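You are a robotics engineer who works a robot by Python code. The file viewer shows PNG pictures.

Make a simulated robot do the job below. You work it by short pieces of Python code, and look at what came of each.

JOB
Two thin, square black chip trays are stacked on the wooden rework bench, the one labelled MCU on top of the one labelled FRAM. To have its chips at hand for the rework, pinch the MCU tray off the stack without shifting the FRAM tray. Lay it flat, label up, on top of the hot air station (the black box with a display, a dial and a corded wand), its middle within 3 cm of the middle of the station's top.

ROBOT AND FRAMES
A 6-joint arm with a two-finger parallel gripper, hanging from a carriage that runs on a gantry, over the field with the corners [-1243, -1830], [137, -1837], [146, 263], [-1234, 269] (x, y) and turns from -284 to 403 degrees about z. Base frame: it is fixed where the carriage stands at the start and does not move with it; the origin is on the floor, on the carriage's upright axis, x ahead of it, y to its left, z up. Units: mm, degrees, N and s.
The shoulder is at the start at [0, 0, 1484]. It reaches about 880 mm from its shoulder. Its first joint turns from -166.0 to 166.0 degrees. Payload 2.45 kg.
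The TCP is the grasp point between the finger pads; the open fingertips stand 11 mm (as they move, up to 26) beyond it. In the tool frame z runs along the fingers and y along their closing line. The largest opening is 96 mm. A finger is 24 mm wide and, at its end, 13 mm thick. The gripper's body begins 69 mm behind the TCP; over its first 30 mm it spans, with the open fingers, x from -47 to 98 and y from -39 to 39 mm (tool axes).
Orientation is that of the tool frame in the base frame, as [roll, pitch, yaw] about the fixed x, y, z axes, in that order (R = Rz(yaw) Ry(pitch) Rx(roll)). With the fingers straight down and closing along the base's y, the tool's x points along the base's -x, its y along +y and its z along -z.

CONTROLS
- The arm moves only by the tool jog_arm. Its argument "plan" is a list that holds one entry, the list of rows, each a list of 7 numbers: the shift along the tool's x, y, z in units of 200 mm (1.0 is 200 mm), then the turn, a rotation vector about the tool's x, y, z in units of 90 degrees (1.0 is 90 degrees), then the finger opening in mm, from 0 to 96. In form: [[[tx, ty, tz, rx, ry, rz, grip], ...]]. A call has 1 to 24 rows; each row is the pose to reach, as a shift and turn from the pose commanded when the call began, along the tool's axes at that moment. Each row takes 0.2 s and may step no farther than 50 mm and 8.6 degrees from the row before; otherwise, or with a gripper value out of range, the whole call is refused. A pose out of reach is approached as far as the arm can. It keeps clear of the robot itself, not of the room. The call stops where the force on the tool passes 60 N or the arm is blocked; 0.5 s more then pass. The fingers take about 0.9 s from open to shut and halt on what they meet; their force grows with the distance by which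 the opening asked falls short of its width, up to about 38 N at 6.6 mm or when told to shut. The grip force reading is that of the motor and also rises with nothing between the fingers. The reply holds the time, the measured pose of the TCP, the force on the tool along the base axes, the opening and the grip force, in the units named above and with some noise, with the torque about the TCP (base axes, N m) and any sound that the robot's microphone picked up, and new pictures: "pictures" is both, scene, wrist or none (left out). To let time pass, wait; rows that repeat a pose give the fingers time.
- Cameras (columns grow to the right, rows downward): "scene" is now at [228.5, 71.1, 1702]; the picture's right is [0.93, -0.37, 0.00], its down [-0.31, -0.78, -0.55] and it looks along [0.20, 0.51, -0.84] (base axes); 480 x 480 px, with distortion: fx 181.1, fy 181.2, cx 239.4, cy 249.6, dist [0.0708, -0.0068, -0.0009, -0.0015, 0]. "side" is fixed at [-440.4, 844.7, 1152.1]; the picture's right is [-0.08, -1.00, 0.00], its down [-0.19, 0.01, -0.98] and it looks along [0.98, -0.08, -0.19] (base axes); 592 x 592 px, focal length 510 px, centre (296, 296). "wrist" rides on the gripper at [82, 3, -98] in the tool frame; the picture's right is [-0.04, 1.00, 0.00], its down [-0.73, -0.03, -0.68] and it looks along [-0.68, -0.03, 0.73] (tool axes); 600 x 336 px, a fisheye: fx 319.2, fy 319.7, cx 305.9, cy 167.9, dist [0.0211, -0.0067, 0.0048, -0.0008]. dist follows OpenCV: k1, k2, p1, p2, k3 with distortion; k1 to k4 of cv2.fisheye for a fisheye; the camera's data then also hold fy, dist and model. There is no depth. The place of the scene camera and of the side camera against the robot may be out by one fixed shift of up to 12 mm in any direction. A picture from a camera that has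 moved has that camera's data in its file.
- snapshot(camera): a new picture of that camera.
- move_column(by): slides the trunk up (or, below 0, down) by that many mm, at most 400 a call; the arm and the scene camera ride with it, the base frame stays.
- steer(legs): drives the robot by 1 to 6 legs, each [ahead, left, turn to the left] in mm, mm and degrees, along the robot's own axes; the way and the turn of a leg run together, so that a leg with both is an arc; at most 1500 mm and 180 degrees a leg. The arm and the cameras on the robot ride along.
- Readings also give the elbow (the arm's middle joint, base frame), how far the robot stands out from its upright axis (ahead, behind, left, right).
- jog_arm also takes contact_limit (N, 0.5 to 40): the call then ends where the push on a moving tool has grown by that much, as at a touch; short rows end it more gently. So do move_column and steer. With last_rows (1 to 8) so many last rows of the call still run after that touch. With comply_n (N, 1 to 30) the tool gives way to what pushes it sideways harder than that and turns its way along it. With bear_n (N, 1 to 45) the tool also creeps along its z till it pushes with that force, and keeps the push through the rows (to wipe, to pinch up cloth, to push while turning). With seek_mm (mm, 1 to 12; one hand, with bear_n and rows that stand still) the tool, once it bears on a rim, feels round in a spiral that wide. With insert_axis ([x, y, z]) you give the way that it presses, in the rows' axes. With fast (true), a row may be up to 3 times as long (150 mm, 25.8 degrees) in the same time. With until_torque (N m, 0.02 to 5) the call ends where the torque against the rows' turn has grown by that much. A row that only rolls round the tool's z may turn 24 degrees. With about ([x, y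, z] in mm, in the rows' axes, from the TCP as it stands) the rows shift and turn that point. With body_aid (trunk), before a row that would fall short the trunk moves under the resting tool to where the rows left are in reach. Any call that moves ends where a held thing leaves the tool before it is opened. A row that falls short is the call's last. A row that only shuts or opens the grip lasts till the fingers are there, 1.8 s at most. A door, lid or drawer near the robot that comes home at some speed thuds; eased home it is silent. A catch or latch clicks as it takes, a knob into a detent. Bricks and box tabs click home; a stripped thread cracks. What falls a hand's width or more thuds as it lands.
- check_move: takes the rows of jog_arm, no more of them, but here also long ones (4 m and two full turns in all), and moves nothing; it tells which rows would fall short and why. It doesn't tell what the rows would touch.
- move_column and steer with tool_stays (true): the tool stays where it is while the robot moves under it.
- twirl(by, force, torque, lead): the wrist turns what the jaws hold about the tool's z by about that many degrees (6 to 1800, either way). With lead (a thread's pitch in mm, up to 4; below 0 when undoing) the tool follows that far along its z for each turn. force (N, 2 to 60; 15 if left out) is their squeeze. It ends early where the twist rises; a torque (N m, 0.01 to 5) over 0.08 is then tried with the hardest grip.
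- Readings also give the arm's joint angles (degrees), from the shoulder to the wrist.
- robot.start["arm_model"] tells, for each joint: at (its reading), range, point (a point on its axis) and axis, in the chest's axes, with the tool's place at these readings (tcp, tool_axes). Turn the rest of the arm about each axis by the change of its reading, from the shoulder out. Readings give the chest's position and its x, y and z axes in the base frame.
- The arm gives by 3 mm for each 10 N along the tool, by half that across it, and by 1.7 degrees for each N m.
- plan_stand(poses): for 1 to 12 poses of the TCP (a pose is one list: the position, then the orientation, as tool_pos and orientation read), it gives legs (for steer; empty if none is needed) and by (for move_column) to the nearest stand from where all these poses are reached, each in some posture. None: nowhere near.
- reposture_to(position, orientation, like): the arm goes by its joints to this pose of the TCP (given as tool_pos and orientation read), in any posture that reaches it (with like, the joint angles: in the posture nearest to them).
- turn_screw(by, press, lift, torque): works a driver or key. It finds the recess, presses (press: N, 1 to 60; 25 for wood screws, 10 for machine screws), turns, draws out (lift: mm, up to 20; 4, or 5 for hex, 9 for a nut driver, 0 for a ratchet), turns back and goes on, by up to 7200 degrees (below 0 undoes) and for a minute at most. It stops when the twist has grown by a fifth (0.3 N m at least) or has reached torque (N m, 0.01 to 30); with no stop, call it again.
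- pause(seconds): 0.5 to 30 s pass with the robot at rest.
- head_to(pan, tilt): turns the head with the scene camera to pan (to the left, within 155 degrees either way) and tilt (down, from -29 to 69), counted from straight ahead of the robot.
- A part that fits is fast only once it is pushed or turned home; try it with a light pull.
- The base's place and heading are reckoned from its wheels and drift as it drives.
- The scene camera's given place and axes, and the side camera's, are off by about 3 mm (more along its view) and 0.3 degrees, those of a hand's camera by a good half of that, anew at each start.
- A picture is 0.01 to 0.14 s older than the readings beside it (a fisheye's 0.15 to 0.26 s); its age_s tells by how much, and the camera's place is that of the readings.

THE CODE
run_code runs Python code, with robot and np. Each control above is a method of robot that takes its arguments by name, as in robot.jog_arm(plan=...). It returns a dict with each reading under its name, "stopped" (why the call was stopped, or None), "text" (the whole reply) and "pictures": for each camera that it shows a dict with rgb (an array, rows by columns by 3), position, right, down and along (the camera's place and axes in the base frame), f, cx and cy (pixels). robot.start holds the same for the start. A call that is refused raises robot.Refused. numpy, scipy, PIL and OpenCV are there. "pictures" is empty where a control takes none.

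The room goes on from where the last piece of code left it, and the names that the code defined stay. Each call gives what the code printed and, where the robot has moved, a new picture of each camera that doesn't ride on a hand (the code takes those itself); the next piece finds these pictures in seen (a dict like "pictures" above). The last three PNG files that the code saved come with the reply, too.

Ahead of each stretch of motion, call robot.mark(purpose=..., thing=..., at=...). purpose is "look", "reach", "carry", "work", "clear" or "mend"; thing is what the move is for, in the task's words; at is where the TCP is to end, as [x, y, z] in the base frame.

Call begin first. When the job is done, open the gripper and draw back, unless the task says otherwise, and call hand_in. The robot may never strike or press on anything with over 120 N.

Request:
begin()

```text
The code runs in /workdir/runs/start0.
clock: 0.0
tool_pos: [348.2, 397.7, 1093.6]
orientation: [180.0, 0.1, -180.0]
force: [-0.4, 0.3, -0.5]
wrist_torque: [0.0, 0.02, 0.0]
gripper_width: 96.0
grasp_force: 0.0
joint angles: [-48.8, 36.0, 0.0, 79.2, 0.0, -115.2, 48.8]
elbow: [158.6, 175.6, 1215.9]
trunk travel left (down, up): [-438.0, 164.0]
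robot x, y, heading: [-1.6, 0.8, 0.1]
stands out: [402.0, 97.0, 467.0, 97.0]
chest position: [0.9, -0.1, 1484.1]
chest axes: [[1.0, 0.0, 0.0], [0.0, 1.0, 0.0], [0.0, 0.0, 1.0]]
head pan, tilt: [68.2, 56.9]
at 0 s; pictures: scene, side
```

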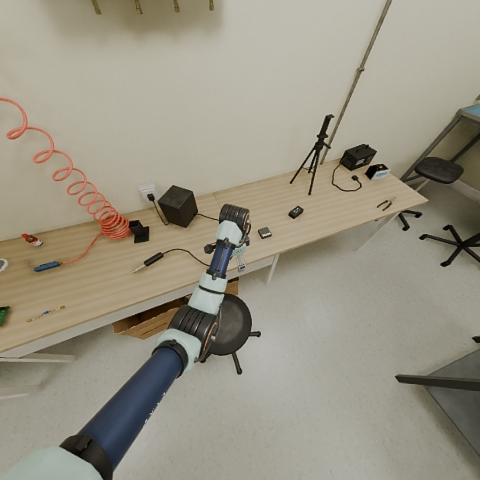

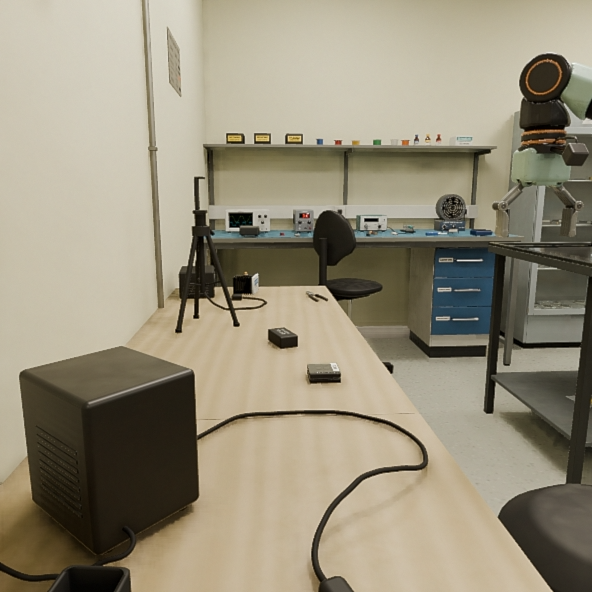

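```python
from PIL import Image
import cv2
s=robot.start
print(s.keys())
print(s['arm_model'])
for k,p in s['pictures'].items():
    print(k,{a:b for a,b in p.items() if a!='rgb'})
def crop(p,box,sc,name):
    im=Image.fromarray(np.asarray(p['rgb']).astype(np.uint8)).crop(box)
    im=im.resize((im.width*sc,im.height*sc),Image.LANCZOS); im.save(name)
crop(s['pictures']['side'],(250,300,370,420),8,'a.png')
crop(s['pictures']['scene'],(130,160,330,290),5,'b.png')
w=robot.snapshot(camera='wrist')
print(w.keys()); print(w['text'])
Image.fromarray(w['pictures']['wrist']['rgb']).save('c.png')
```

```text
dict_keys(['stopped', 'text', 'clock', 'tool_pos', 'orientation', 'force', 'wrist_torque', 'gripper_width', 'grasp_force', 'joint angles', 'elbow', 'trunk travel left (down, up)', 'robot x, y, heading', 'stands out', 'chest position', 'chest axes', 'head pan, tilt', 'pictures', 'arm_model'])
{'at': [-48.77, 36.02, 0.0, 79.17, 0.0, -115.17, 48.78], 'range': [[-164.0, 164.0], [-66.0, 124.0], [0.0, 0.0], [2.0, 147.0], [-164.0, 164.0], [-115.0, 55.0], [-172.0, 172.0]], 'point': [[0.0, 0.0, 100.9], [0.0, 0.0, 0.0], [41.2, 47.0, -85.9], [156.6, 178.7, -264.9], [224.9, 256.6, -256.5], [348.2, 397.3, -168.5], [348.2, 397.3, -238.5]], 'axis': [[0.0, 0.0, -1.0], [0.7521, -0.6591, 0.0], [0.0, 0.0, 0.0], [0.7521, -0.6591, 0.0], [0.5964, 0.6806, 0.4255], [0.7521, -0.6591, 0.0], [0.0002, 0.0002, -1.0]], 'slides': [False, False, False, False, False, False, False], 'tcp': [348.2, 397.3, -390.1], 'tool_axes': [[-1.0, 0.0002, -0.0002], [0.0002, 1.0, 0.0002], [0.0002, 0.0002, -1.0]]}
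scene {'position': array([ 228.5,   71.1, 1702. ]), 'right': array([ 0.9282, -0.372 ,  0.    ]), 'down': array([-0.3118, -0.7779, -0.5455]), 'along': array([ 0.2029,  0.5064, -0.8381]), 'f': 181.1, 'cx': 239.4, 'cy': 249.6, 'fy': 181.2, 'dist': array([ 0.0708, -0.0068, -0.0009, -0.0015,  0.    ]), 'model': 'radial', 'age_s': 0.022}
wrist {'position': array([ 266.6,  401.5, 1191.9]), 'right': array([0.0398, 0.9992, 0.0015]), 'down': array([ 0.7336, -0.0302,  0.6788]), 'along': array([ 0.6784, -0.0259, -0.7342]), 'f': 319.2, 'cx': 305.9, 'cy': 167.9, 'fy': 319.7, 'dist': array([ 0.0211, -0.0067,  0.0048, -0.0008]), 'model': 'fisheye', 'age_s': 0.229}
side {'position': array([-440.4,  844.7, 1152.1]), 'right': array([-0.0773, -0.997 ,  0.    ]), 'down': array([-0.1931,  0.015 , -0.9811]), 'along': array([ 0.9781, -0.0759, -0.1937]), 'f': 509.7, 'cx': 296.0, 'cy': 296.0, 'age_s': 0.028}
dict_keys(['stopped', 'text', 'taken', 'pictures'])
taken
at 0 s; pictures: a.png, b.png, c.png
```

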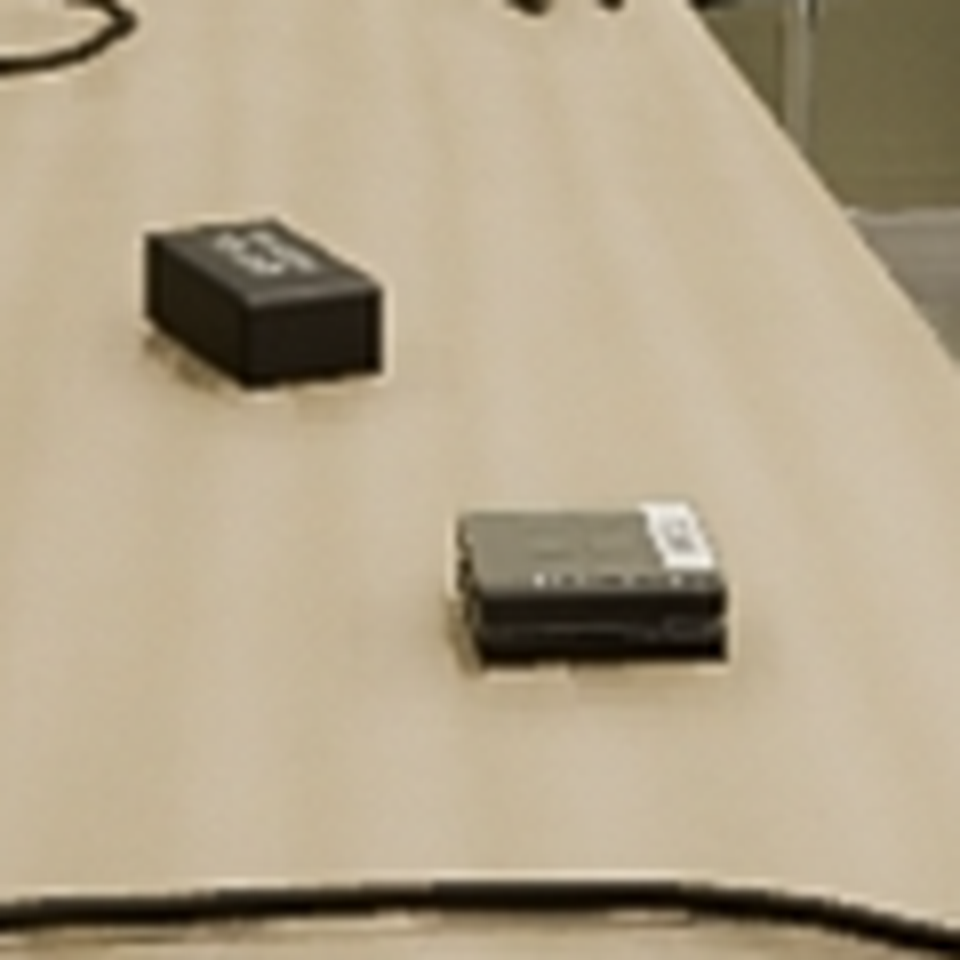

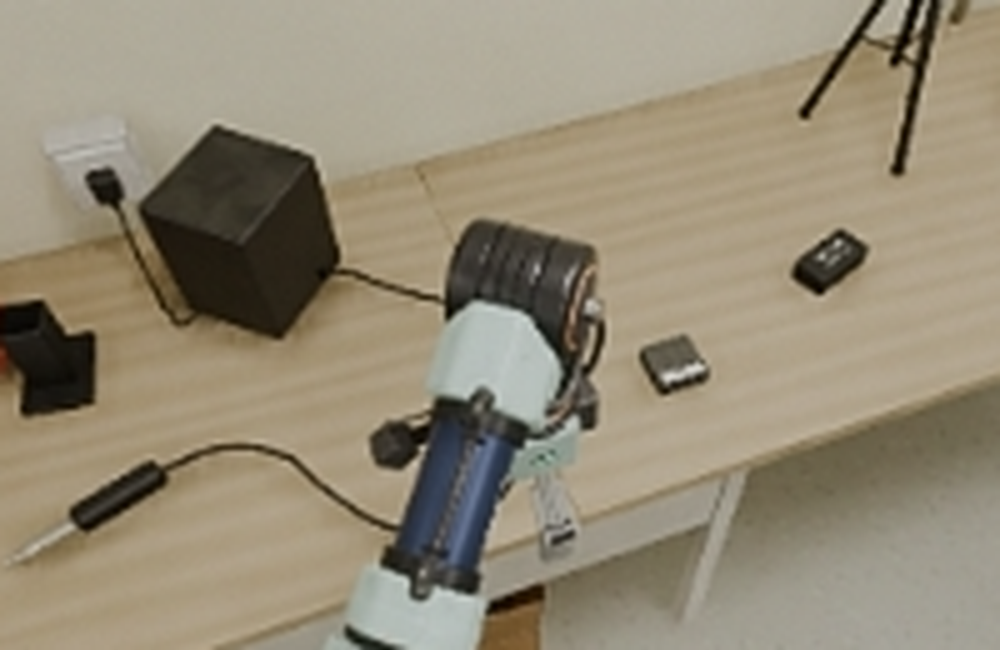

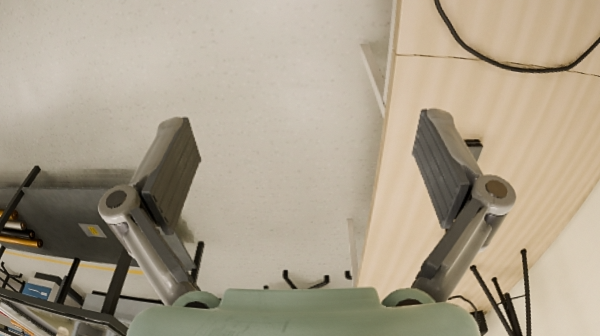

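```python
from scipy.spatial.transform import Rotation as Rot
def K(p): return np.array([[p['f'],0,p['cx']],[0,p.get('fy',p['f']),p['cy']],[0,0,1.]])
def Rc(p):
    M=np.array([p['right'],p['down'],p['along']],float).T
    u,_,v=np.linalg.svd(M); return u@v
def ray(p,uv):
    uv=np.array(uv,float).reshape(-1,1,2)
    m=p.get('model')
    if m=='fisheye': n=cv2.fisheye.undistortPoints(uv,K(p),np.array(p['dist'],float))
    elif m=='radial': n=cv2.undistortPointsIter(uv,K(p),np.array(p['dist'],float),None,None,(3,100,1e-9))
    else: n=cv2.undistortPoints(uv,K(p),None)
    n=n.reshape(-1,2); d=np.c_[n,np.ones(len(n))]@Rc(p).T
    d/=np.linalg.norm(d,axis=1)[:,None]
    return d[0] if len(d)==1 else d
def proj(p,X):
    X=np.array(X,float).reshape(-1,3); c=(X-np.array(p['position']))@Rc(p)
    m=p.get('model'); z=np.zeros(3)
    if m=='fisheye': uv,_=cv2.fisheye.projectPoints(c.reshape(-1,1,3),z,z,K(p),np.array(p['dist'],float))
    else: uv,_=cv2.projectPoints(c.reshape(-1,1,3),z,z,K(p),np.array(p['dist'],float) if m=='radial' else None)
    return uv.reshape(-1,2)
def tri(obs):
    A=np.zeros((3,3));b=np.zeros(3)
    for p,uv in obs:
        d=ray(p,uv);M=np.eye(3)-np.outer(d,d);A+=M;b+=M@np.array(p['position'])
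    X=np.linalg.solve(A,b)
    return X,[np.linalg.norm(np.cross(ray(p,uv),X-p['position'])) for p,uv in obs]
def onz(p,uv,z):
    d=ray(p,uv);o=np.array(p['position']);return o+d*(z-o[2])/d[2]
np.set_printoptions(precision=1,suppress=True)
def avg(cam,n=8):
    ps=[robot.snapshot(camera=cam)['pictures'][cam] for _ in range(n)]
    q=dict(ps[-1]); q['rgb']=np.mean([np.asarray(p['rgb'],float) for p in ps],0)
    for k in ['position','right','down','along']: q[k]=np.mean([p[k] for p in ps],0)
    return q
SC=avg('scene');SD=avg('side')
def crop(p,box,sc,name,g=1.0):
    a=(np.clip(np.asarray(p['rgb'],float)/255,0,1)**g*255).astype(np.uint8)
    im=Image.fromarray(a).crop(box)
    im=im.resize((im.width*sc,im.height*sc),Image.BICUBIC); im.save(name); return im
crop(SD,(298,352,350,392),20,'a.png',0.6)
crop(SC,(250,220,280,246),32,'b.png',0.7)
crop(SC,(150,178,210,234),16,'c.png',0.6)
```

```text
at 0 s; pictures: a.png, b.png, c.png
```

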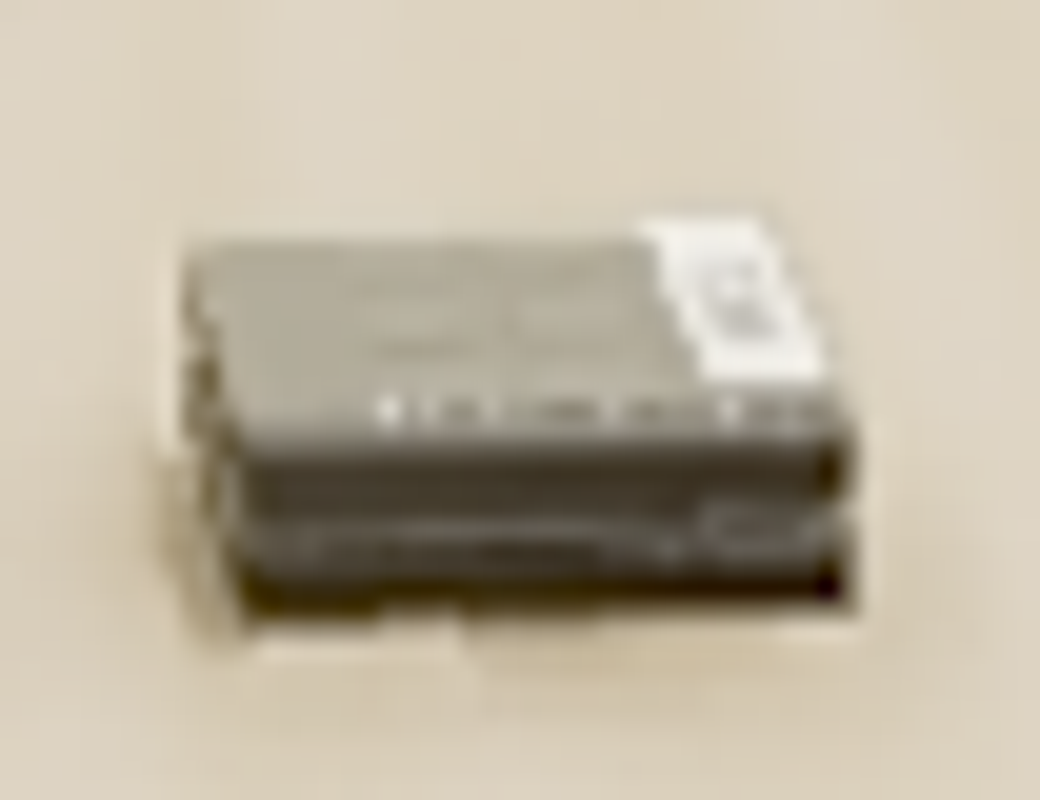

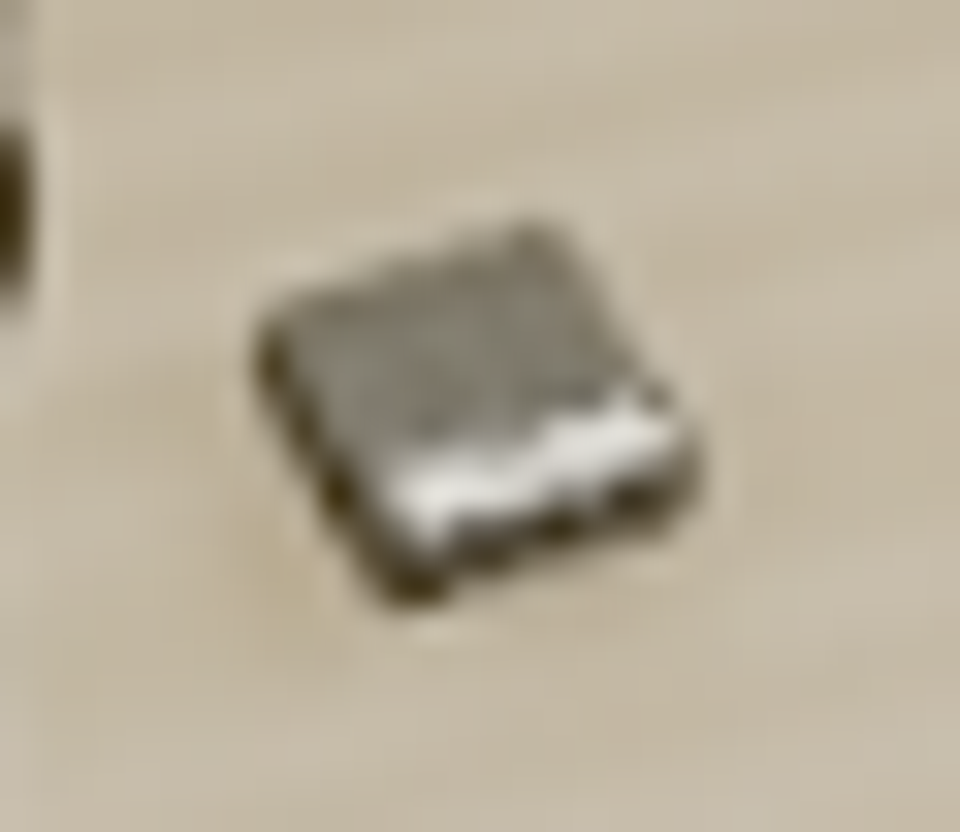

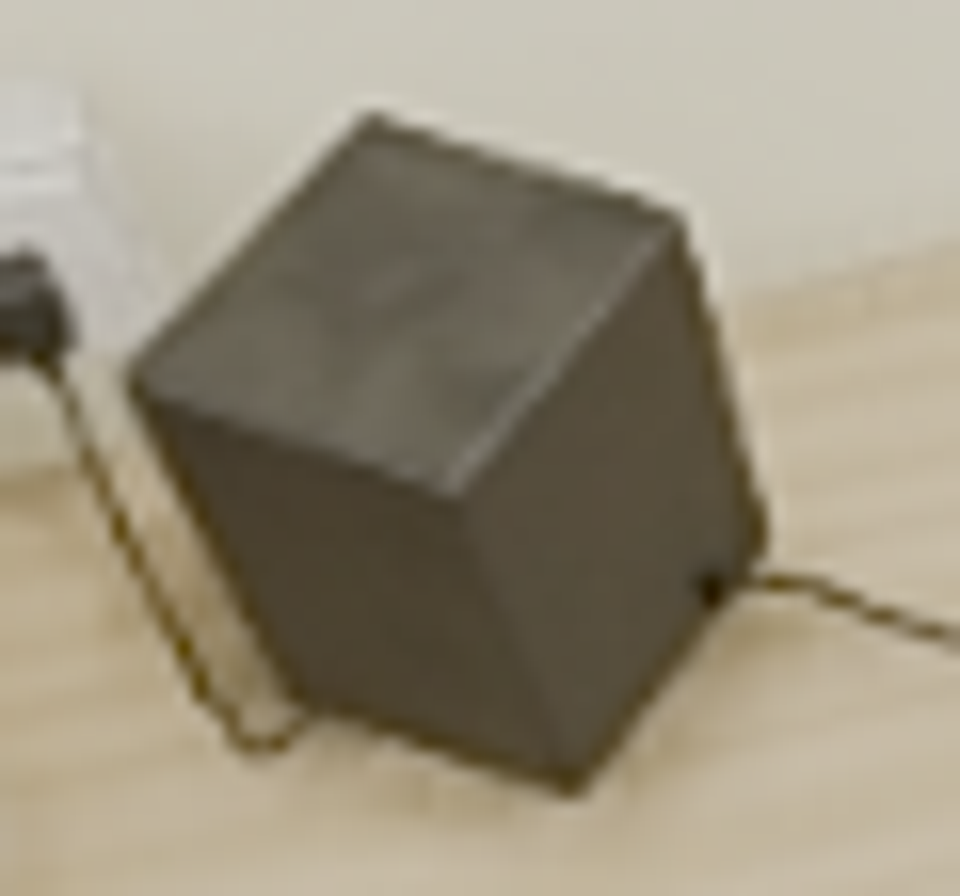

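```python
def cp(box,sc,x,y): return (box[0]+x/sc-0.5,box[1]+y/sc-0.5)
a=lambda x,y:cp((298,352),20,x,y); b=lambda x,y:cp((250,220),32,x,y); c=lambda x,y:cp((150,178),16,x,y)
for n,u,v in [('near left',a(235,445),b(255,315)),('far left',a(185,240),b(545,215)),('far right',a(790,215),b(705,455)),('near right',a(858,435),b(410,565))]:
    print(n,tri([(SD,u),(SC,v)]))
for n,u,v in [('L',(20,372),c(370,110)),('far',(122,346),c(682,215)),('R',(194,370),c(455,495)),('near',(84,405),c(125,380)),('Rb',(199,498),c(578,800))]:
    print(n,tri([(SD,u),(SC,v)]))
crop(SD,(0,330,230,580),4,'a.png',0.6)
crop(SC,(320,130,410,220),10,'b.png',0.7)
crop(SD,(160,240,290,330),8,'c.png',0.6)
```

```text
near left (array([623.2, 735.2, 768.7]), [np.float64(3.157790005915438), np.float64(3.1577900059153494)])
far left (array([689.2, 734.8, 770.6]), [np.float64(3.8633672961210888), np.float64(3.8633672961210412)])
far right (array([689.7, 664.3, 772.1]), [np.float64(4.595489361114544), np.float64(4.5954893611145655)])
near right (array([625.3, 665.9, 767.3]), [np.float64(3.3988387866222123), np.float64(3.398838786622296)])
L (array([ 201.9, 1149.5,  935.7]), [np.float64(4.711042488126616), np.float64(4.711042488126938)])
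far (array([ 301.3, 1046.8,  936.5]), [np.float64(3.223152932960151), np.float64(3.223152932960551)])
R (array([187.4, 928.5, 936. ]), [np.float64(3.0467343873368917), np.float64(3.0467343873368757)])
near (array([  87.7, 1032.6,  934.3]), [np.float64(2.573546370080122), np.float64(2.5735463700802477)])
Rb (array([186.9, 930.8, 758.4]), [np.float64(6.1007127141700686), np.float64(6.100712714170207)])
at 0 s; pictures: a.png, b.png, c.png
```

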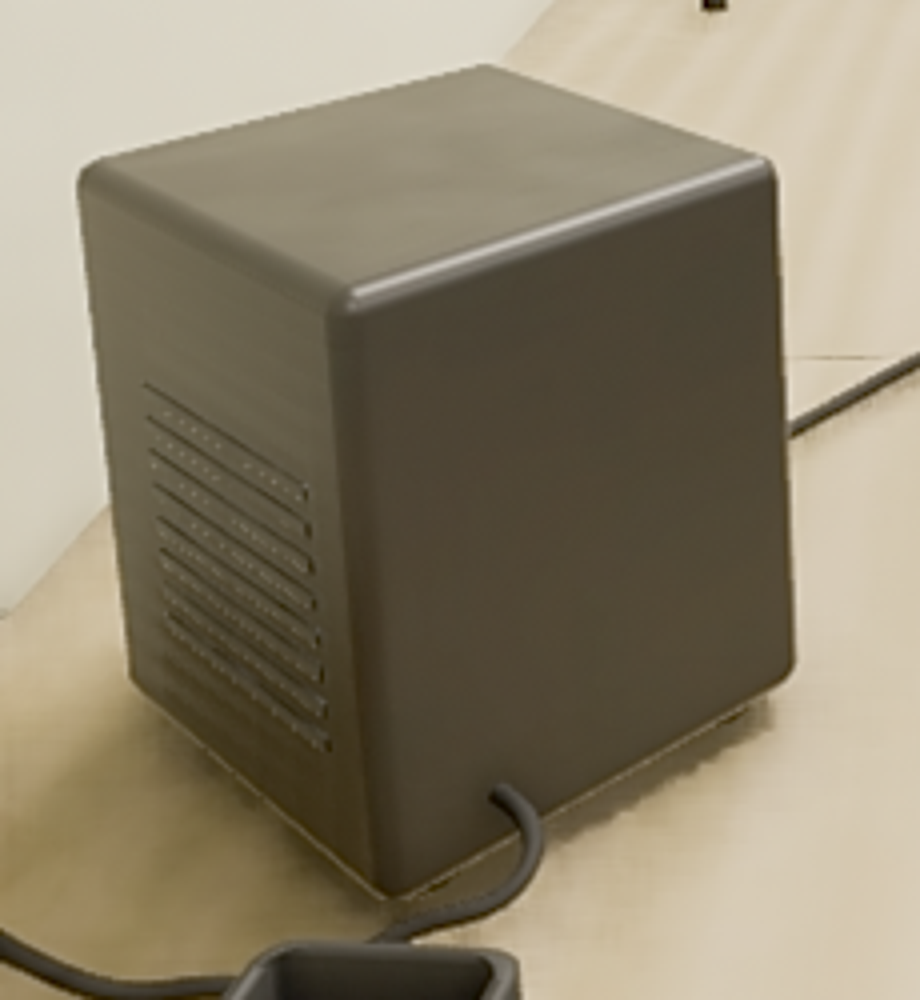

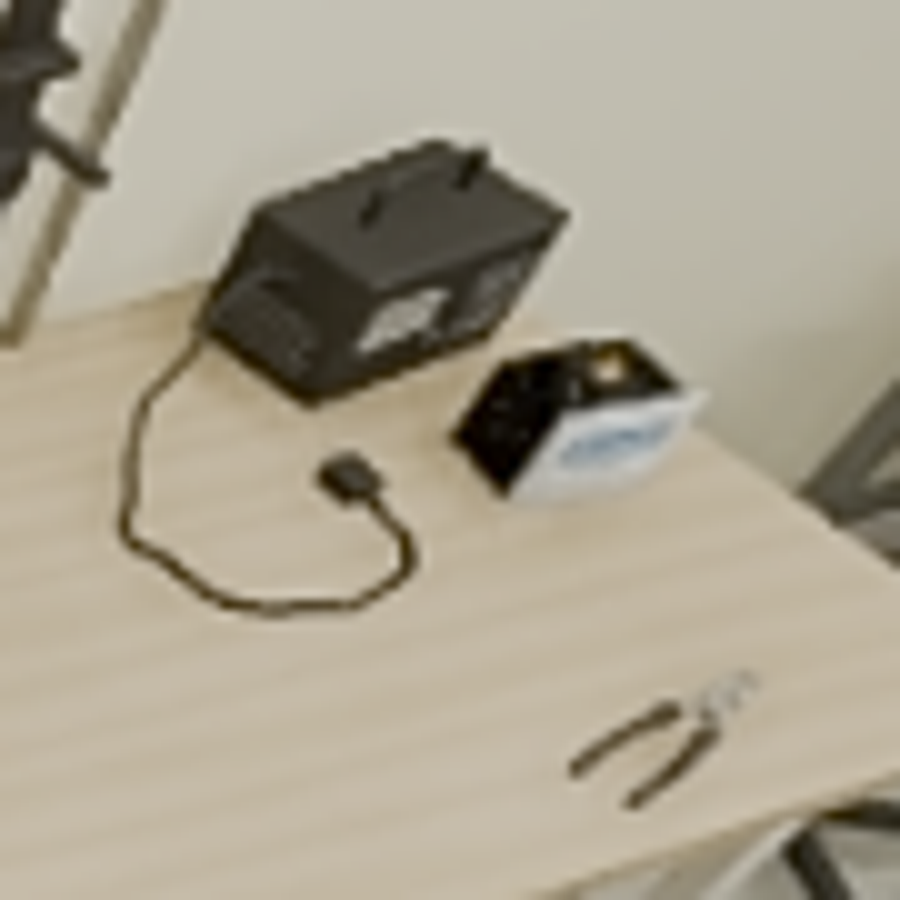

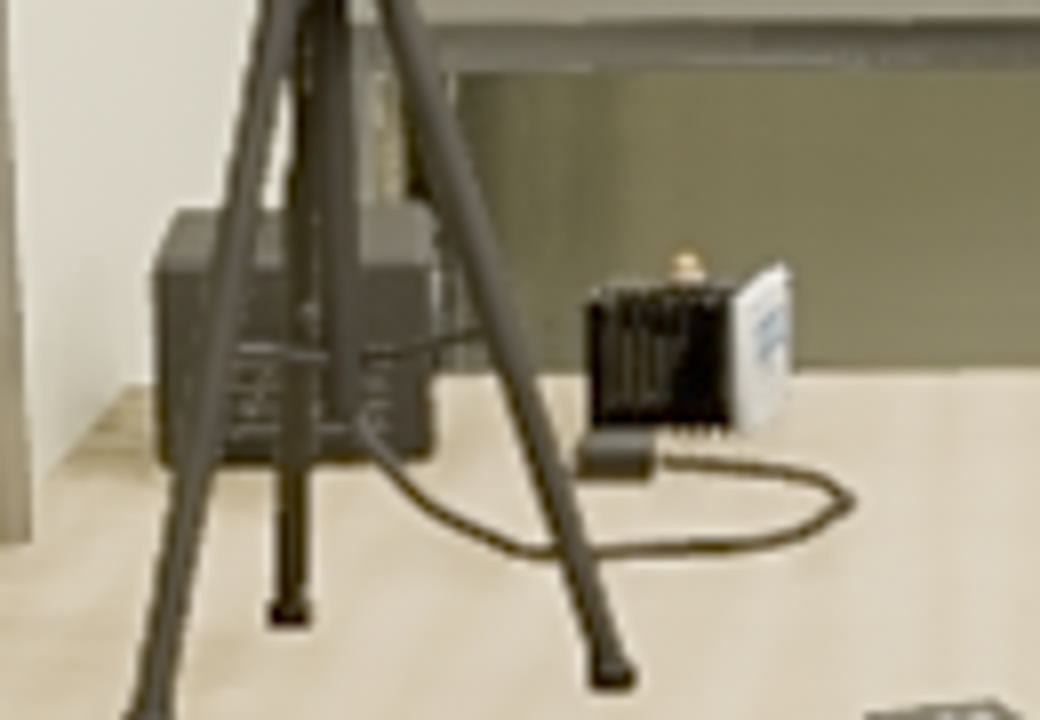

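```python
from scipy.optimize import least_squares
am=s['arm_model']
def fk(q):
    T=np.eye(4);pts=[]
    for i in range(7):
        ax=np.array(am['axis'][i]);p=np.array(am['point'][i])
        pts.append((T@np.r_[p,1])[:3])
        if np.linalg.norm(ax)<.5: continue
        R=Rot.from_rotvec(ax/np.linalg.norm(ax)*np.radians(q[i]-am['at'][i])).as_matrix()
        M=np.eye(4);M[:3,:3]=R;M[:3,3]=p-R@p;T=T@M
    return (T@np.r_[am['tcp'],1])[:3],T[:3,:3]@np.array(am['tool_axes']).T,pts
def toolR(head,tilt):
    h=np.radians(head);t=np.radians(tilt);u=np.array([np.cos(h),np.sin(h),0]);up=np.array([0,0,1.])
    z=u*np.sin(t)-up*np.cos(t);x=u*np.cos(t)+up*np.sin(t)
    return np.array([x,np.cross(z,x),z]).T
def ik(P,R,chest,q0,hd=0):
    H=Rot.from_euler('z',hd,degrees=True).as_matrix()
    Pl=H.T@(np.array(P)-chest);Rl=H.T@R
    def f(x):
        q=np.insert(x,2,0);p,r,_=fk(q)
        return np.r_[p-Pl,200*Rot.from_matrix(r.T@Rl).as_rotvec()]
    r=least_squares(f,np.delete(np.array(q0,float),2));q=np.insert(r.x,2,0)
    return q,np.linalg.norm(r.fun),H@fk(q)[2][3]+chest
for tilt in (33,36,40,45):
    ch=np.array([135,255,1174.])
    print(tilt,'grasp',ik([657,695,785],toolR(90,tilt),ch,[-30,60,0,50,20,-60,120]))
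    for hd in (80,70):
        print('   place',hd,ik([194,1030,952],toolR(hd,tilt),ch,[-80,80,0,40,0,-60,160]))
def eul(R): return Rot.from_matrix(R).as_euler('xyz',degrees=True)
print(robot.plan_stand(poses=[[657,695,785,*eul(toolR(90,38))],[194,1030,952,*eul(toolR(72,38))],[194,1030,990,*eul(toolR(72,38))]]))
W0=avg('wrist')
crop(W0,(390,90,530,260),6,'a.png',0.7)
crop(W0,(85,100,225,270),6,'b.png',0.7)
crop(SD,(480,120,592,250),8,'c.png',0.7)
```

```text
33 grasp (array([-31.5,  53.6,   0. ,  39.1,  28.6, -75.8, 118.5]), np.float64(2.506183615065963e-13), array([396.5, 414.9, 993.2]))
   place 80 (array([-86.7,  75.2,   0. ,  25.2,  -3.9, -67.6, 187.1]), np.float64(2.7343203888520273e-13), array([ 155.4,  606. , 1118.9]))
   place 70 (array([-88.5,  81. ,   0. ,  12.7, -11.2, -62.4, 200.9]), np.float64(0.5112452710536693), array([ 144.5,  610.2, 1154.5]))
36 grasp (array([-30.7,  52. ,   0. ,  40.9,  31.5, -75.1, 117.3]), np.float64(4.21234550228193e-13), array([394.3, 408.8, 984.9]))
   place 80 (array([-86.8,  69.8,   0. ,  35.5,  -4.2, -69.6, 187. ]), np.float64(1.9298154368365068e-12), array([ 154.4,  599.3, 1086.1]))
   place 70 (array([-88.7,  72.1,   0. ,  30.5, -11.7, -68.6, 199.7]), np.float64(1.7243814220700035e-13), array([ 142.7,  603. , 1100.1]))
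40 grasp (array([-29.7,  50.2,   0. ,  42.7,  35.6, -73.8, 115.4]), np.float64(2.9016354333209433e-13), array([391.6, 401.3, 975.5]))
   place 80 (array([-86.9,  65. ,   0. ,  44. ,  -4.7, -69.2, 187. ]), np.float64(2.2325167973742633e-13), array([ 153.1,  590.7, 1057.4]))
   place 70 (array([-89.1,  66.8,   0. ,  40.1, -13. , -69. , 199.6]), np.float64(2.467724396959062e-12), array([ 140.4,  594.7, 1068. ]))
45 grasp (array([-28.5,  48.3,   0. ,  44. ,  40.8, -72. , 112.6]), np.float64(3.5297820556022876e-13), array([388.7, 392.7, 965.9]))
   place 80 (array([-87.1,  60.3,   0. ,  51.4,  -5.4, -67. , 187.1]), np.float64(3.913676833796831e-13), array([ 151.7,  580.1, 1030.2]))
   place 70 (array([-89.5,  61.9,   0. ,  48. , -14.8, -67.3, 199.9]), np.float64(3.724714085006142e-13), array([ 137.8,  584.4, 1039.5]))
{'stopped': None, 'text': 'legs: None\nby: None', 'legs': None, 'by': None, 'pictures': {}}
at 0 s; pictures: scene, side, a.png, b.png, c.png
```

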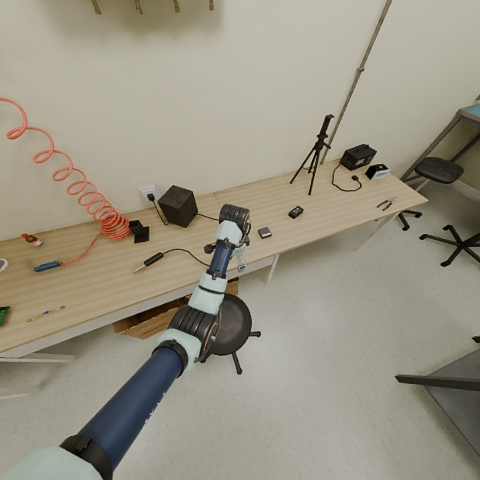

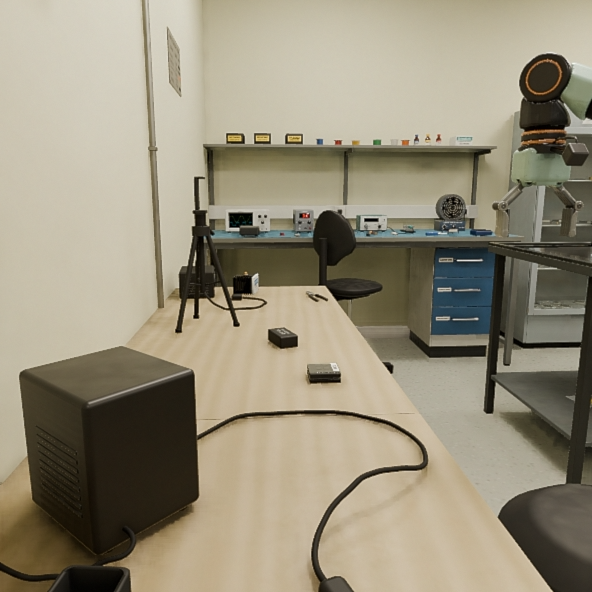

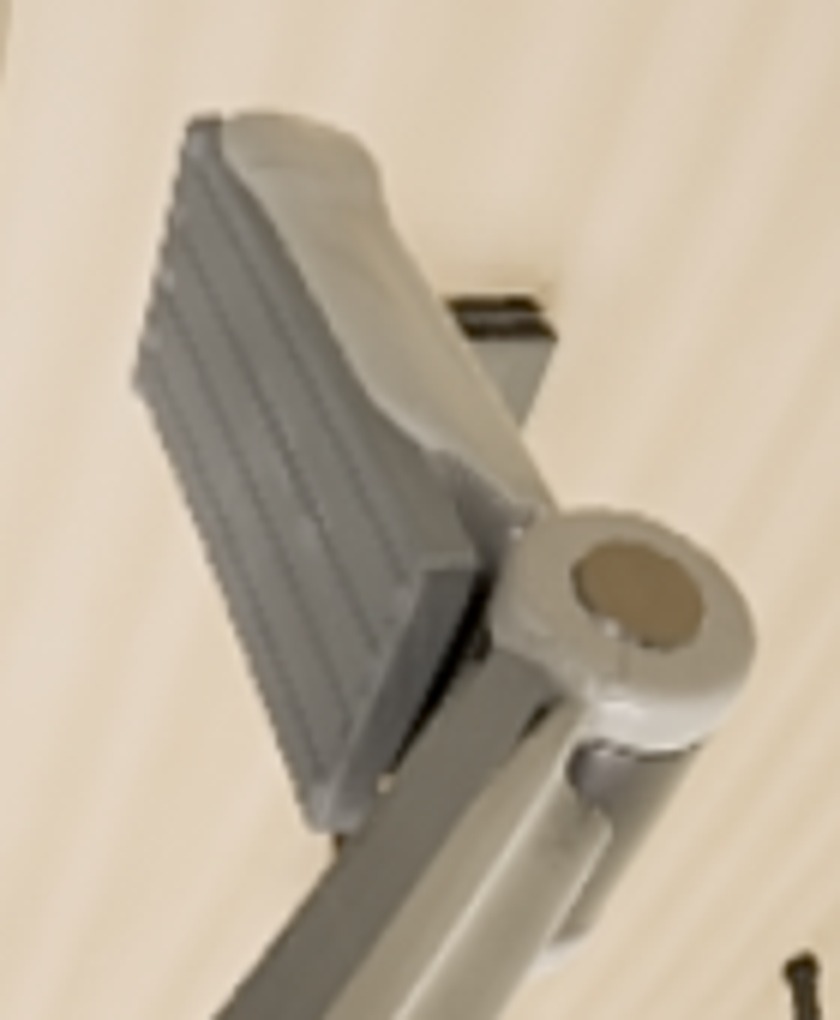

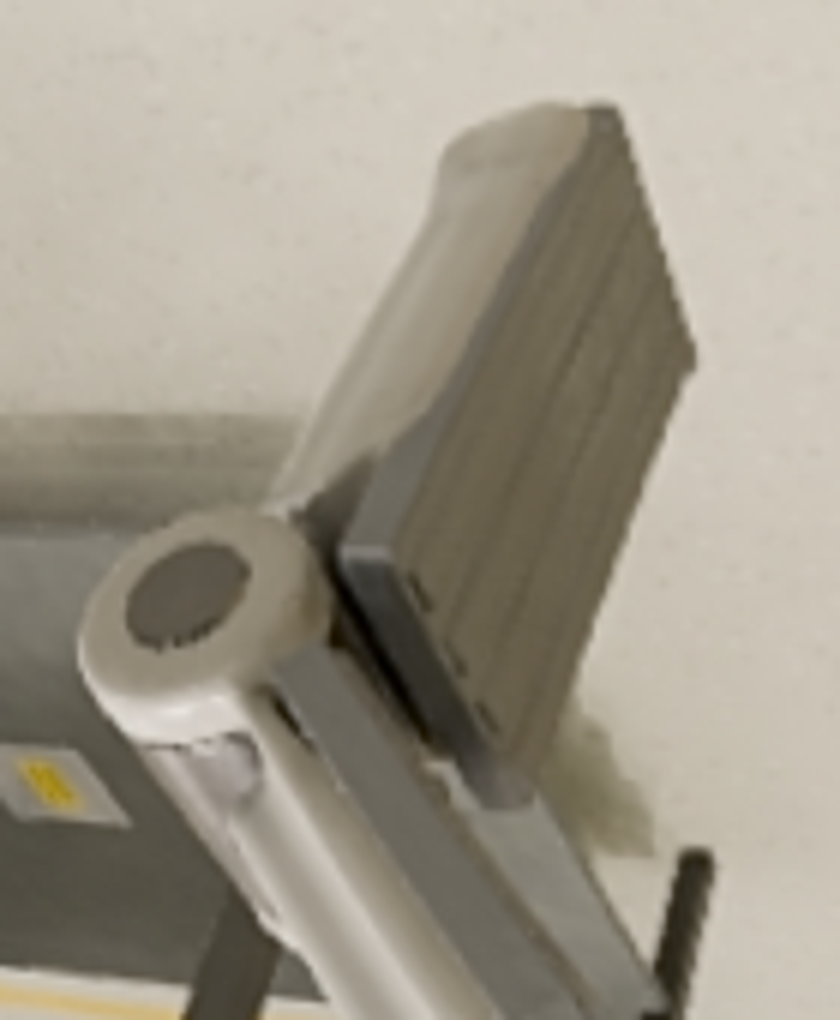

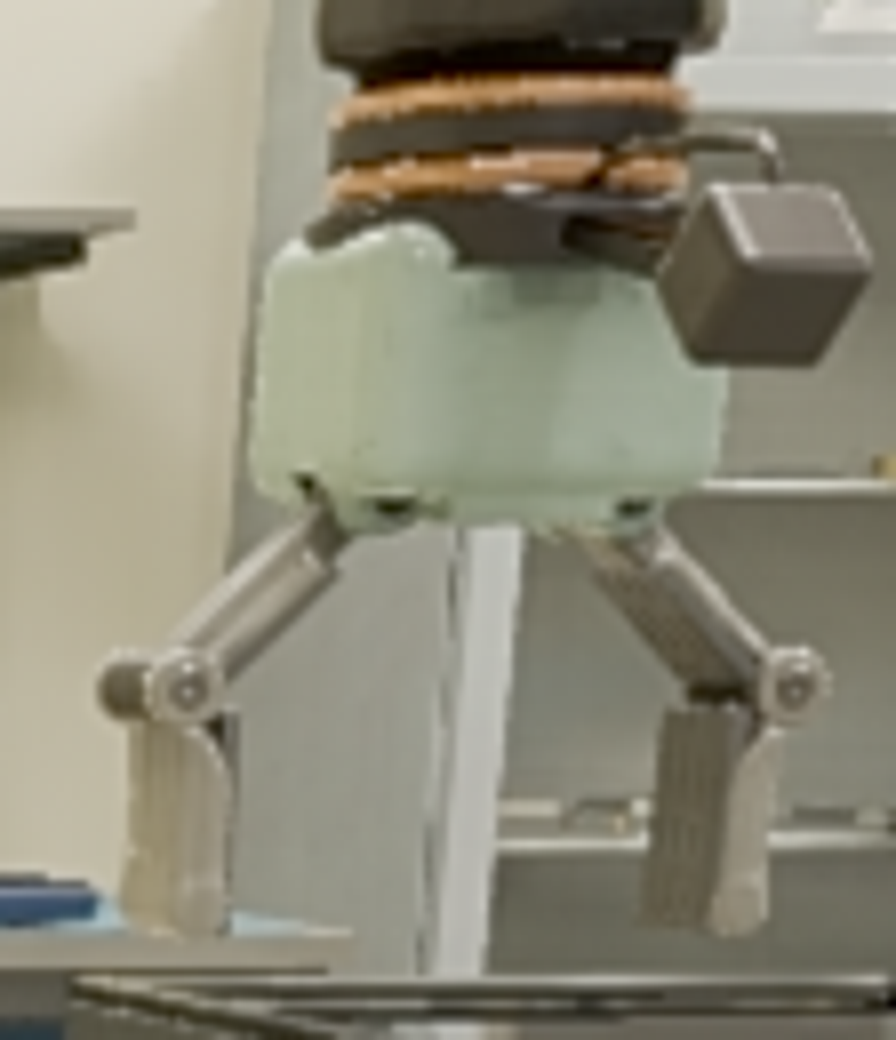

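```python
for tilt in (33,36,40):
    for hd in (96,102):
        print(tilt,hd,ik([194,1034,952],toolR(hd,tilt),np.array([135,255,1174.]),[-80,70,0,40,0,-60,160])[:2])
    print(robot.plan_stand(poses=[[657,695,785,*eul(toolR(90,tilt))],[194,1034,952,*eul(toolR(98,tilt))],[194,1034,990,*eul(toolR(98,tilt))]])['text'])
P0=np.array(s['tool_pos']);R0=Rot.from_euler('xyz',s['orientation'],degrees=True).as_matrix()
def intool(p,P,R):
    q=dict(p);q['position']=R.T@(p['position']-P)
    for k in ['right','down','along']: q[k]=R.T@p[k]
    return q
WT=intool(W0,P0,R0)
print(WT['position'],[list(np.round(WT[k],4)) for k in ['right','down','along']])
def ony(p,uv,y):
    d=ray(p,uv);o=np.array(p['position']);return o+d*(y-o[1])/d[1]
for xy in [(190,120),(132,385),(420,565),(310,828)]: print(ony(WT,cp((390,90),6,*xy),48))
for xy in [(617,105),(698,365),(392,555),(533,803)]: print(ony(WT,cp((85,100),6,*xy),-48))
# side cam vs fingers
for t in [(12,48,11),(12,-48,11),(-12,-48,11)]:
    print(t,(proj(SD,P0+R0@np.array(t))[0]+.5-[480,120])*8)
# table edge, wall
for uv in [(325,286),(418,414),(550,590)]: print(onz(SD,uv,750))
for uv in [(160,308),(26,457),(0,484)]: print(onz(SD,uv,750))
print(tri([(W0,cp((390,90),6,557,338)),(SC,b(255,315))]))
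```

```text
33 96 (array([-83.8,  81. ,   0. ,  12.7,   7.5, -61.2, 166.1]), np.float64(1.2854807311202363))
33 102 (array([-82.8,  80.9,   0. ,  12.7,  11.6, -61.8, 158.3]), np.float64(3.8056550390133137))
legs: None
by: None
36 96 (array([-83.6,  72.5,   0. ,  29.7,   7.9, -67.1, 166.8]), np.float64(9.5940472809731e-11))
36 102 (array([-82.5,  75. ,   0. ,  24.5,  12.5, -65.6, 158.8]), np.float64(5.483226555302405e-13))
legs: None
by: None
40 96 (array([-83.4,  66.9,   0. ,  39.8,   8.7, -67.7, 166.9]), np.float64(2.7054643055628587e-13))
40 102 (array([-82.1,  68.5,   0. ,  36.6,  13.7, -67.4, 159.1]), np.float64(1.1972192431076745e-12))
legs: None
by: None
[ 81.4   3.8 -98.4] [[np.float64(-0.0398), np.float64(0.9992), np.float64(-0.0014)], [np.float64(-0.7348), np.float64(-0.0302), np.float64(-0.6775)], [np.float64(-0.6771), np.float64(-0.0259), np.float64(0.7354)]]
[13.9 48.   7.7]
[-9.8 48.   8. ]
[ 15.2  48.  -35.7]
[ -6.7  48.  -35.7]
[ 13.8 -48.    8.3]
[-10.  -48.    8.1]
[ 15.  -48.  -35.3]
[ -7.6 -48.  -34.8]
(12, 48, 11) [246.3 966.6]
(12, -48, 11) [712.3 963.4]
(-12, -48, 11) [641.9 953.2]
[1812.8  538.4  750. ]
[433.8 547.5 750. ]
[ -2.  546.1 750. ]
[1403.7 1198.1  750. ]
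[ 324.6 1209.6  750. ]
[ 248.5 1212.9  750. ]
(array([629.8, 739.5, 754.4]), [np.float64(7.811053809377157), np.float64(7.81105380937725)])
at 0 s; pictures: scene, side
```

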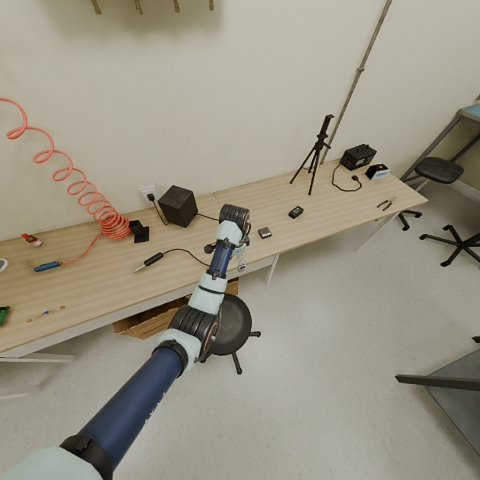

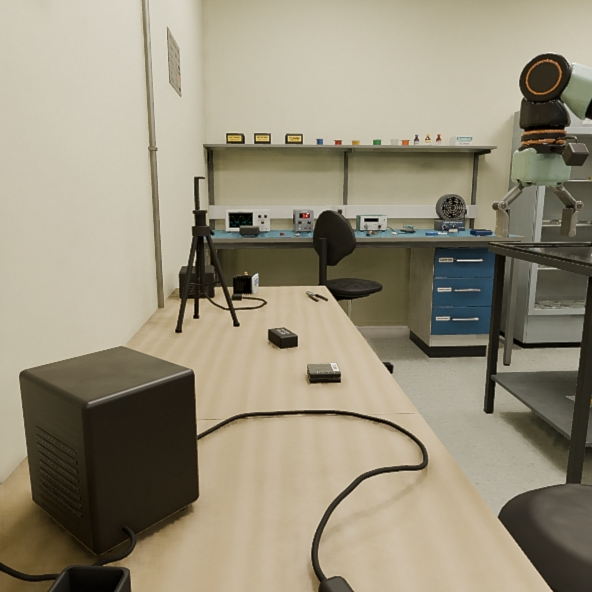

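```python
for tilt in (0,20,38,45,55,65):
    print(tilt,'g',robot.plan_stand(poses=[[657,695,785,*eul(toolR(90,tilt))]])['text'].replace('\n',' '))
    print(tilt,'p',robot.plan_stand(poses=[[194,1034,952,*eul(toolR(100,tilt))]])['text'].replace('\n',' '))
    print(tilt,'both',robot.plan_stand(poses=[[657,695,785,*eul(toolR(90,tilt))],[194,1034,952,*eul(toolR(100,tilt))]])['text'].replace('\n',' '))
def row(Pc,Rc_,P,R,g):
    return [*(Rc_.T@(np.array(P,float)-Pc)/200),*(Rot.from_matrix(Rc_.T@R).as_rotvec(degrees=True)/90),float(g)]
off=np.array([135,255,1174-1484.])
print(robot.check_move(plan=[[row(P0,R0,np.array([657,695,785])-off,toolR(90,38),85),row(P0,R0,np.array([657,695,900])-off,toolR(90,38),85),row(P0,R0,np.array([194,1034,990])-off,toolR(98,38),85),row(P0,R0,np.array([194,1034,952])-off,toolR(98,38),85)]])['text'])
```

```text
0 g legs: None by: None
0 p legs: None by: None
0 both legs: None by: None
20 g legs: None by: None
20 p legs: None by: None
20 both legs: None by: None
38 g legs: [[142.7, 263.4, 0.0]] by: -400.0
38 p legs: None by: None
38 both legs: None by: None
45 g legs: [[142.7, 263.4, 0.0]] by: -400.0
45 p legs: [[142.7, 263.4, 0.0]] by: -300.0
45 both legs: [[142.7, 263.4, 0.0]] by: -400.0
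55 g legs: [[142.7, 263.4, 0.0]] by: -400.0
55 p legs: [[142.7, 263.4, 0.0]] by: -400.0
55 both legs: [[142.7, 263.4, 0.0]] by: -400.0
65 g legs: [[142.7, 263.4, 0.0]] by: -400.0
65 p legs: [[142.7, 263.4, 0.0]] by: -400.0
65 both legs: [[142.7, 263.4, 0.0]] by: -400.0
every row is in reach
at 0 s; pictures: scene, side
```

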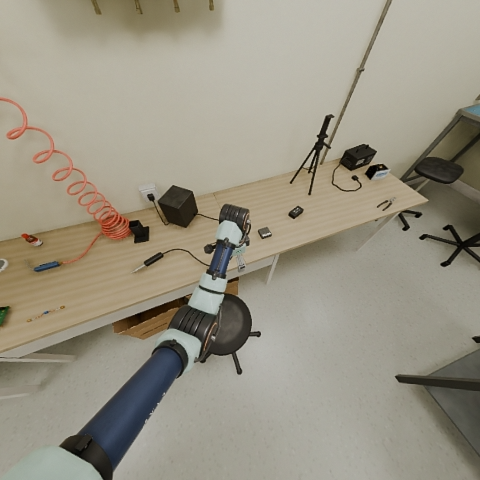

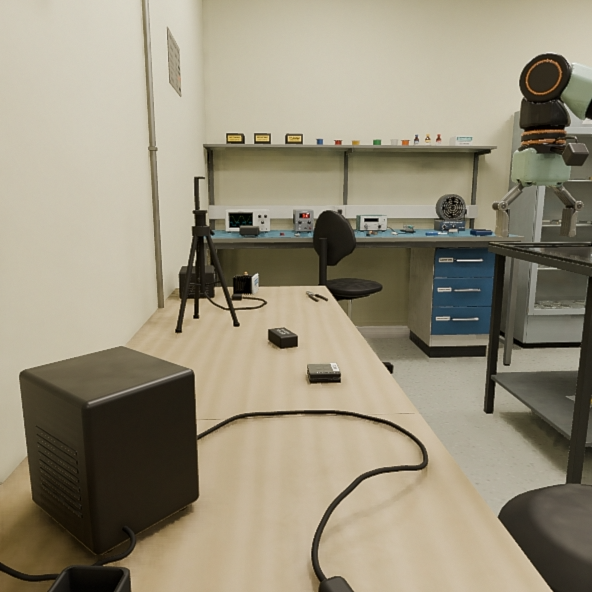

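```python
from scipy.spatial.transform import Slerp
def pose(r): return np.array(r['tool_pos'],float),Rot.from_euler('xyz',r['orientation'],degrees=True).as_matrix()
def ease(n): 
    t=np.arange(1,n+1)/n; return 0.5*t+0.5*(3*t*t-2*t**3)
def line(Pc,Rc_,P,R,g0,g1,n):
    sl=Slerp([0,1],Rot.from_matrix([Rc_,R]))
    return [row(Pc,Rc_,Pc+(np.array(P)-Pc)*u,sl(min(u,1)).as_matrix(),g0+(g1-g0)*u) for u in ease(n)]
TILT=38
robot.mark(purpose='reach',thing='MCU tray',at=[657,695,787])
r=robot.steer(legs=[[142,258,0]])
print(r['text'])
Pc,Rq=pose(r)
W1=avg('wrist');S1=avg('scene');r1=r
rows=line(Pc,Rq,[657,692,1130],toolR(90,TILT),84,84,15)
print(robot.check_move(plan=[rows])['text'])
crop(W1,(0,0,600,336),2,'a.png')
```

```text
clock: 2.1
tool_pos: [493.0, 654.1, 1093.4]
orientation: [180.0, 0.1, 179.9]
force: [-0.4, -0.9, -0.6]
wrist_torque: [0.02, 0.04, 0.02]
gripper_width: 96.0
grasp_force: 0.1
joint angles: [-48.8, 36.0, 0.0, 79.1, 0.0, -115.2, 48.8]
elbow: [299.9, 438.8, 1221.2]
trunk travel left (down, up): [-438.0, 164.0]
robot x, y, heading: [140.8, 258.2, -0.3]
stands out: [402.0, 97.0, 467.0, 97.0]
chest position: [142.1, 257.6, 1483.6]
chest axes: [[1.0, -0.0015, 0.0], [0.0015, 1.0, -0.0001], [0.0, 0.0001, 1.0]]
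head pan, tilt: [68.2, 56.9]
every row is in reach
at 2 s; pictures: scene, side, a.png
```

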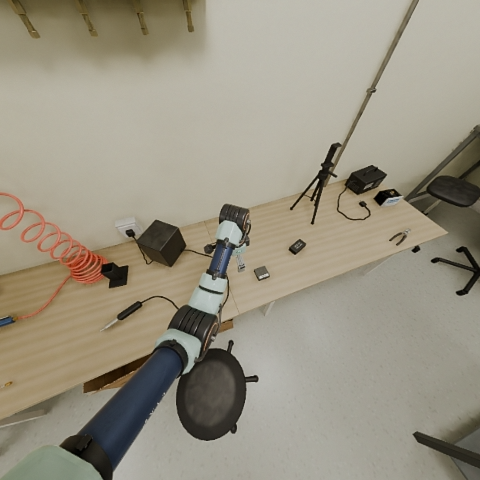

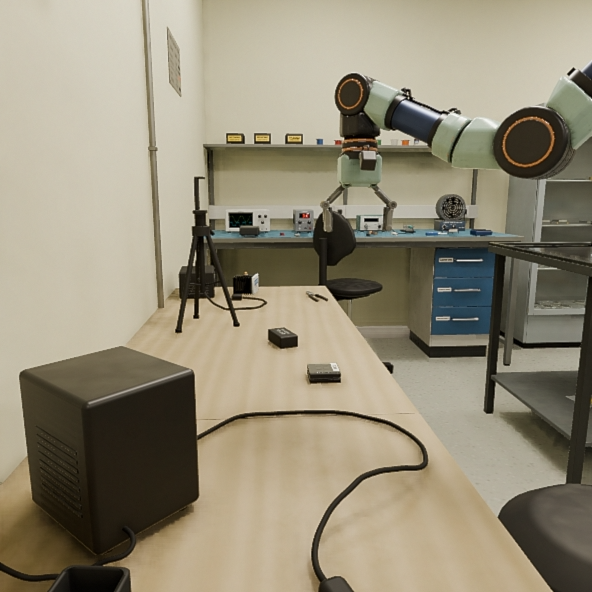

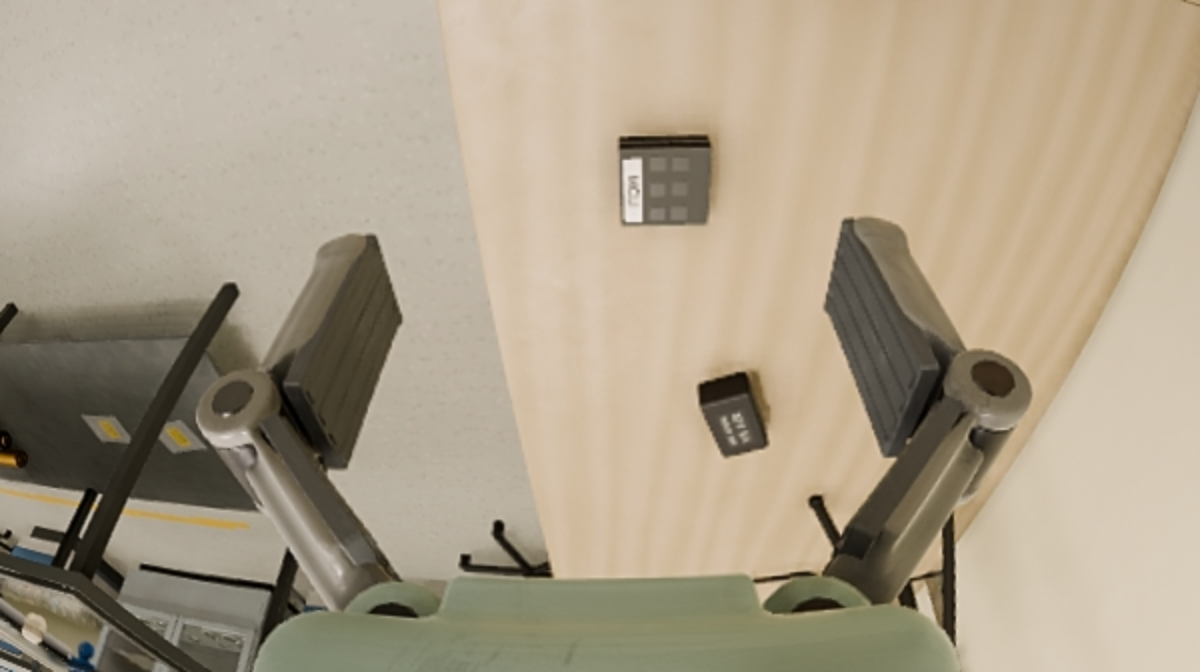

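```python
crop(W1,(300,58,366,122),16,'a.png',0.6)
print({k:v for k,v in W1.items() if k!='rgb'})
print({k:v for k,v in S1.items() if k!='rgb'})
for i in range(4):
    p=robot.snapshot(camera='wrist')['pictures']['wrist'];print(p['position'],list(p['along']))
```

```text
{'position': array([ 410.1,  657.7, 1191.8]), 'right': array([ 0.,  1., -0.]), 'down': array([ 0.7, -0. ,  0.7]), 'along': array([ 0.7, -0. , -0.7]), 'f': 319.2, 'cx': 305.9, 'cy': 167.9, 'fy': 319.7, 'dist': array([ 0., -0.,  0., -0.]), 'model': 'fisheye', 'age_s': 0.226}
{'position': array([ 371.2,  328.1, 1702. ]), 'right': array([ 0.9, -0.4,  0. ]), 'down': array([-0.3, -0.8, -0.5]), 'along': array([ 0.2,  0.5, -0.8]), 'f': 181.1, 'cx': 239.4, 'cy': 249.6, 'fy': 181.2, 'dist': array([ 0.1, -0. , -0. , -0. ,  0. ]), 'model': 'radial', 'age_s': 0.019}
[ 410.1  657.7 1191.8] [np.float64(0.679), np.float64(-0.0282), np.float64(-0.7335)]
[ 410.1  657.7 1191.8] [np.float64(0.679), np.float64(-0.0282), np.float64(-0.7335)]
[ 410.1  657.7 1191.8] [np.float64(0.679), np.float64(-0.0282), np.float64(-0.7335)]
[ 410.1  657.7 1191.8] [np.float64(0.679), np.float64(-0.0282), np.float64(-0.7335)]
at 2 s; pictures: a.png
```

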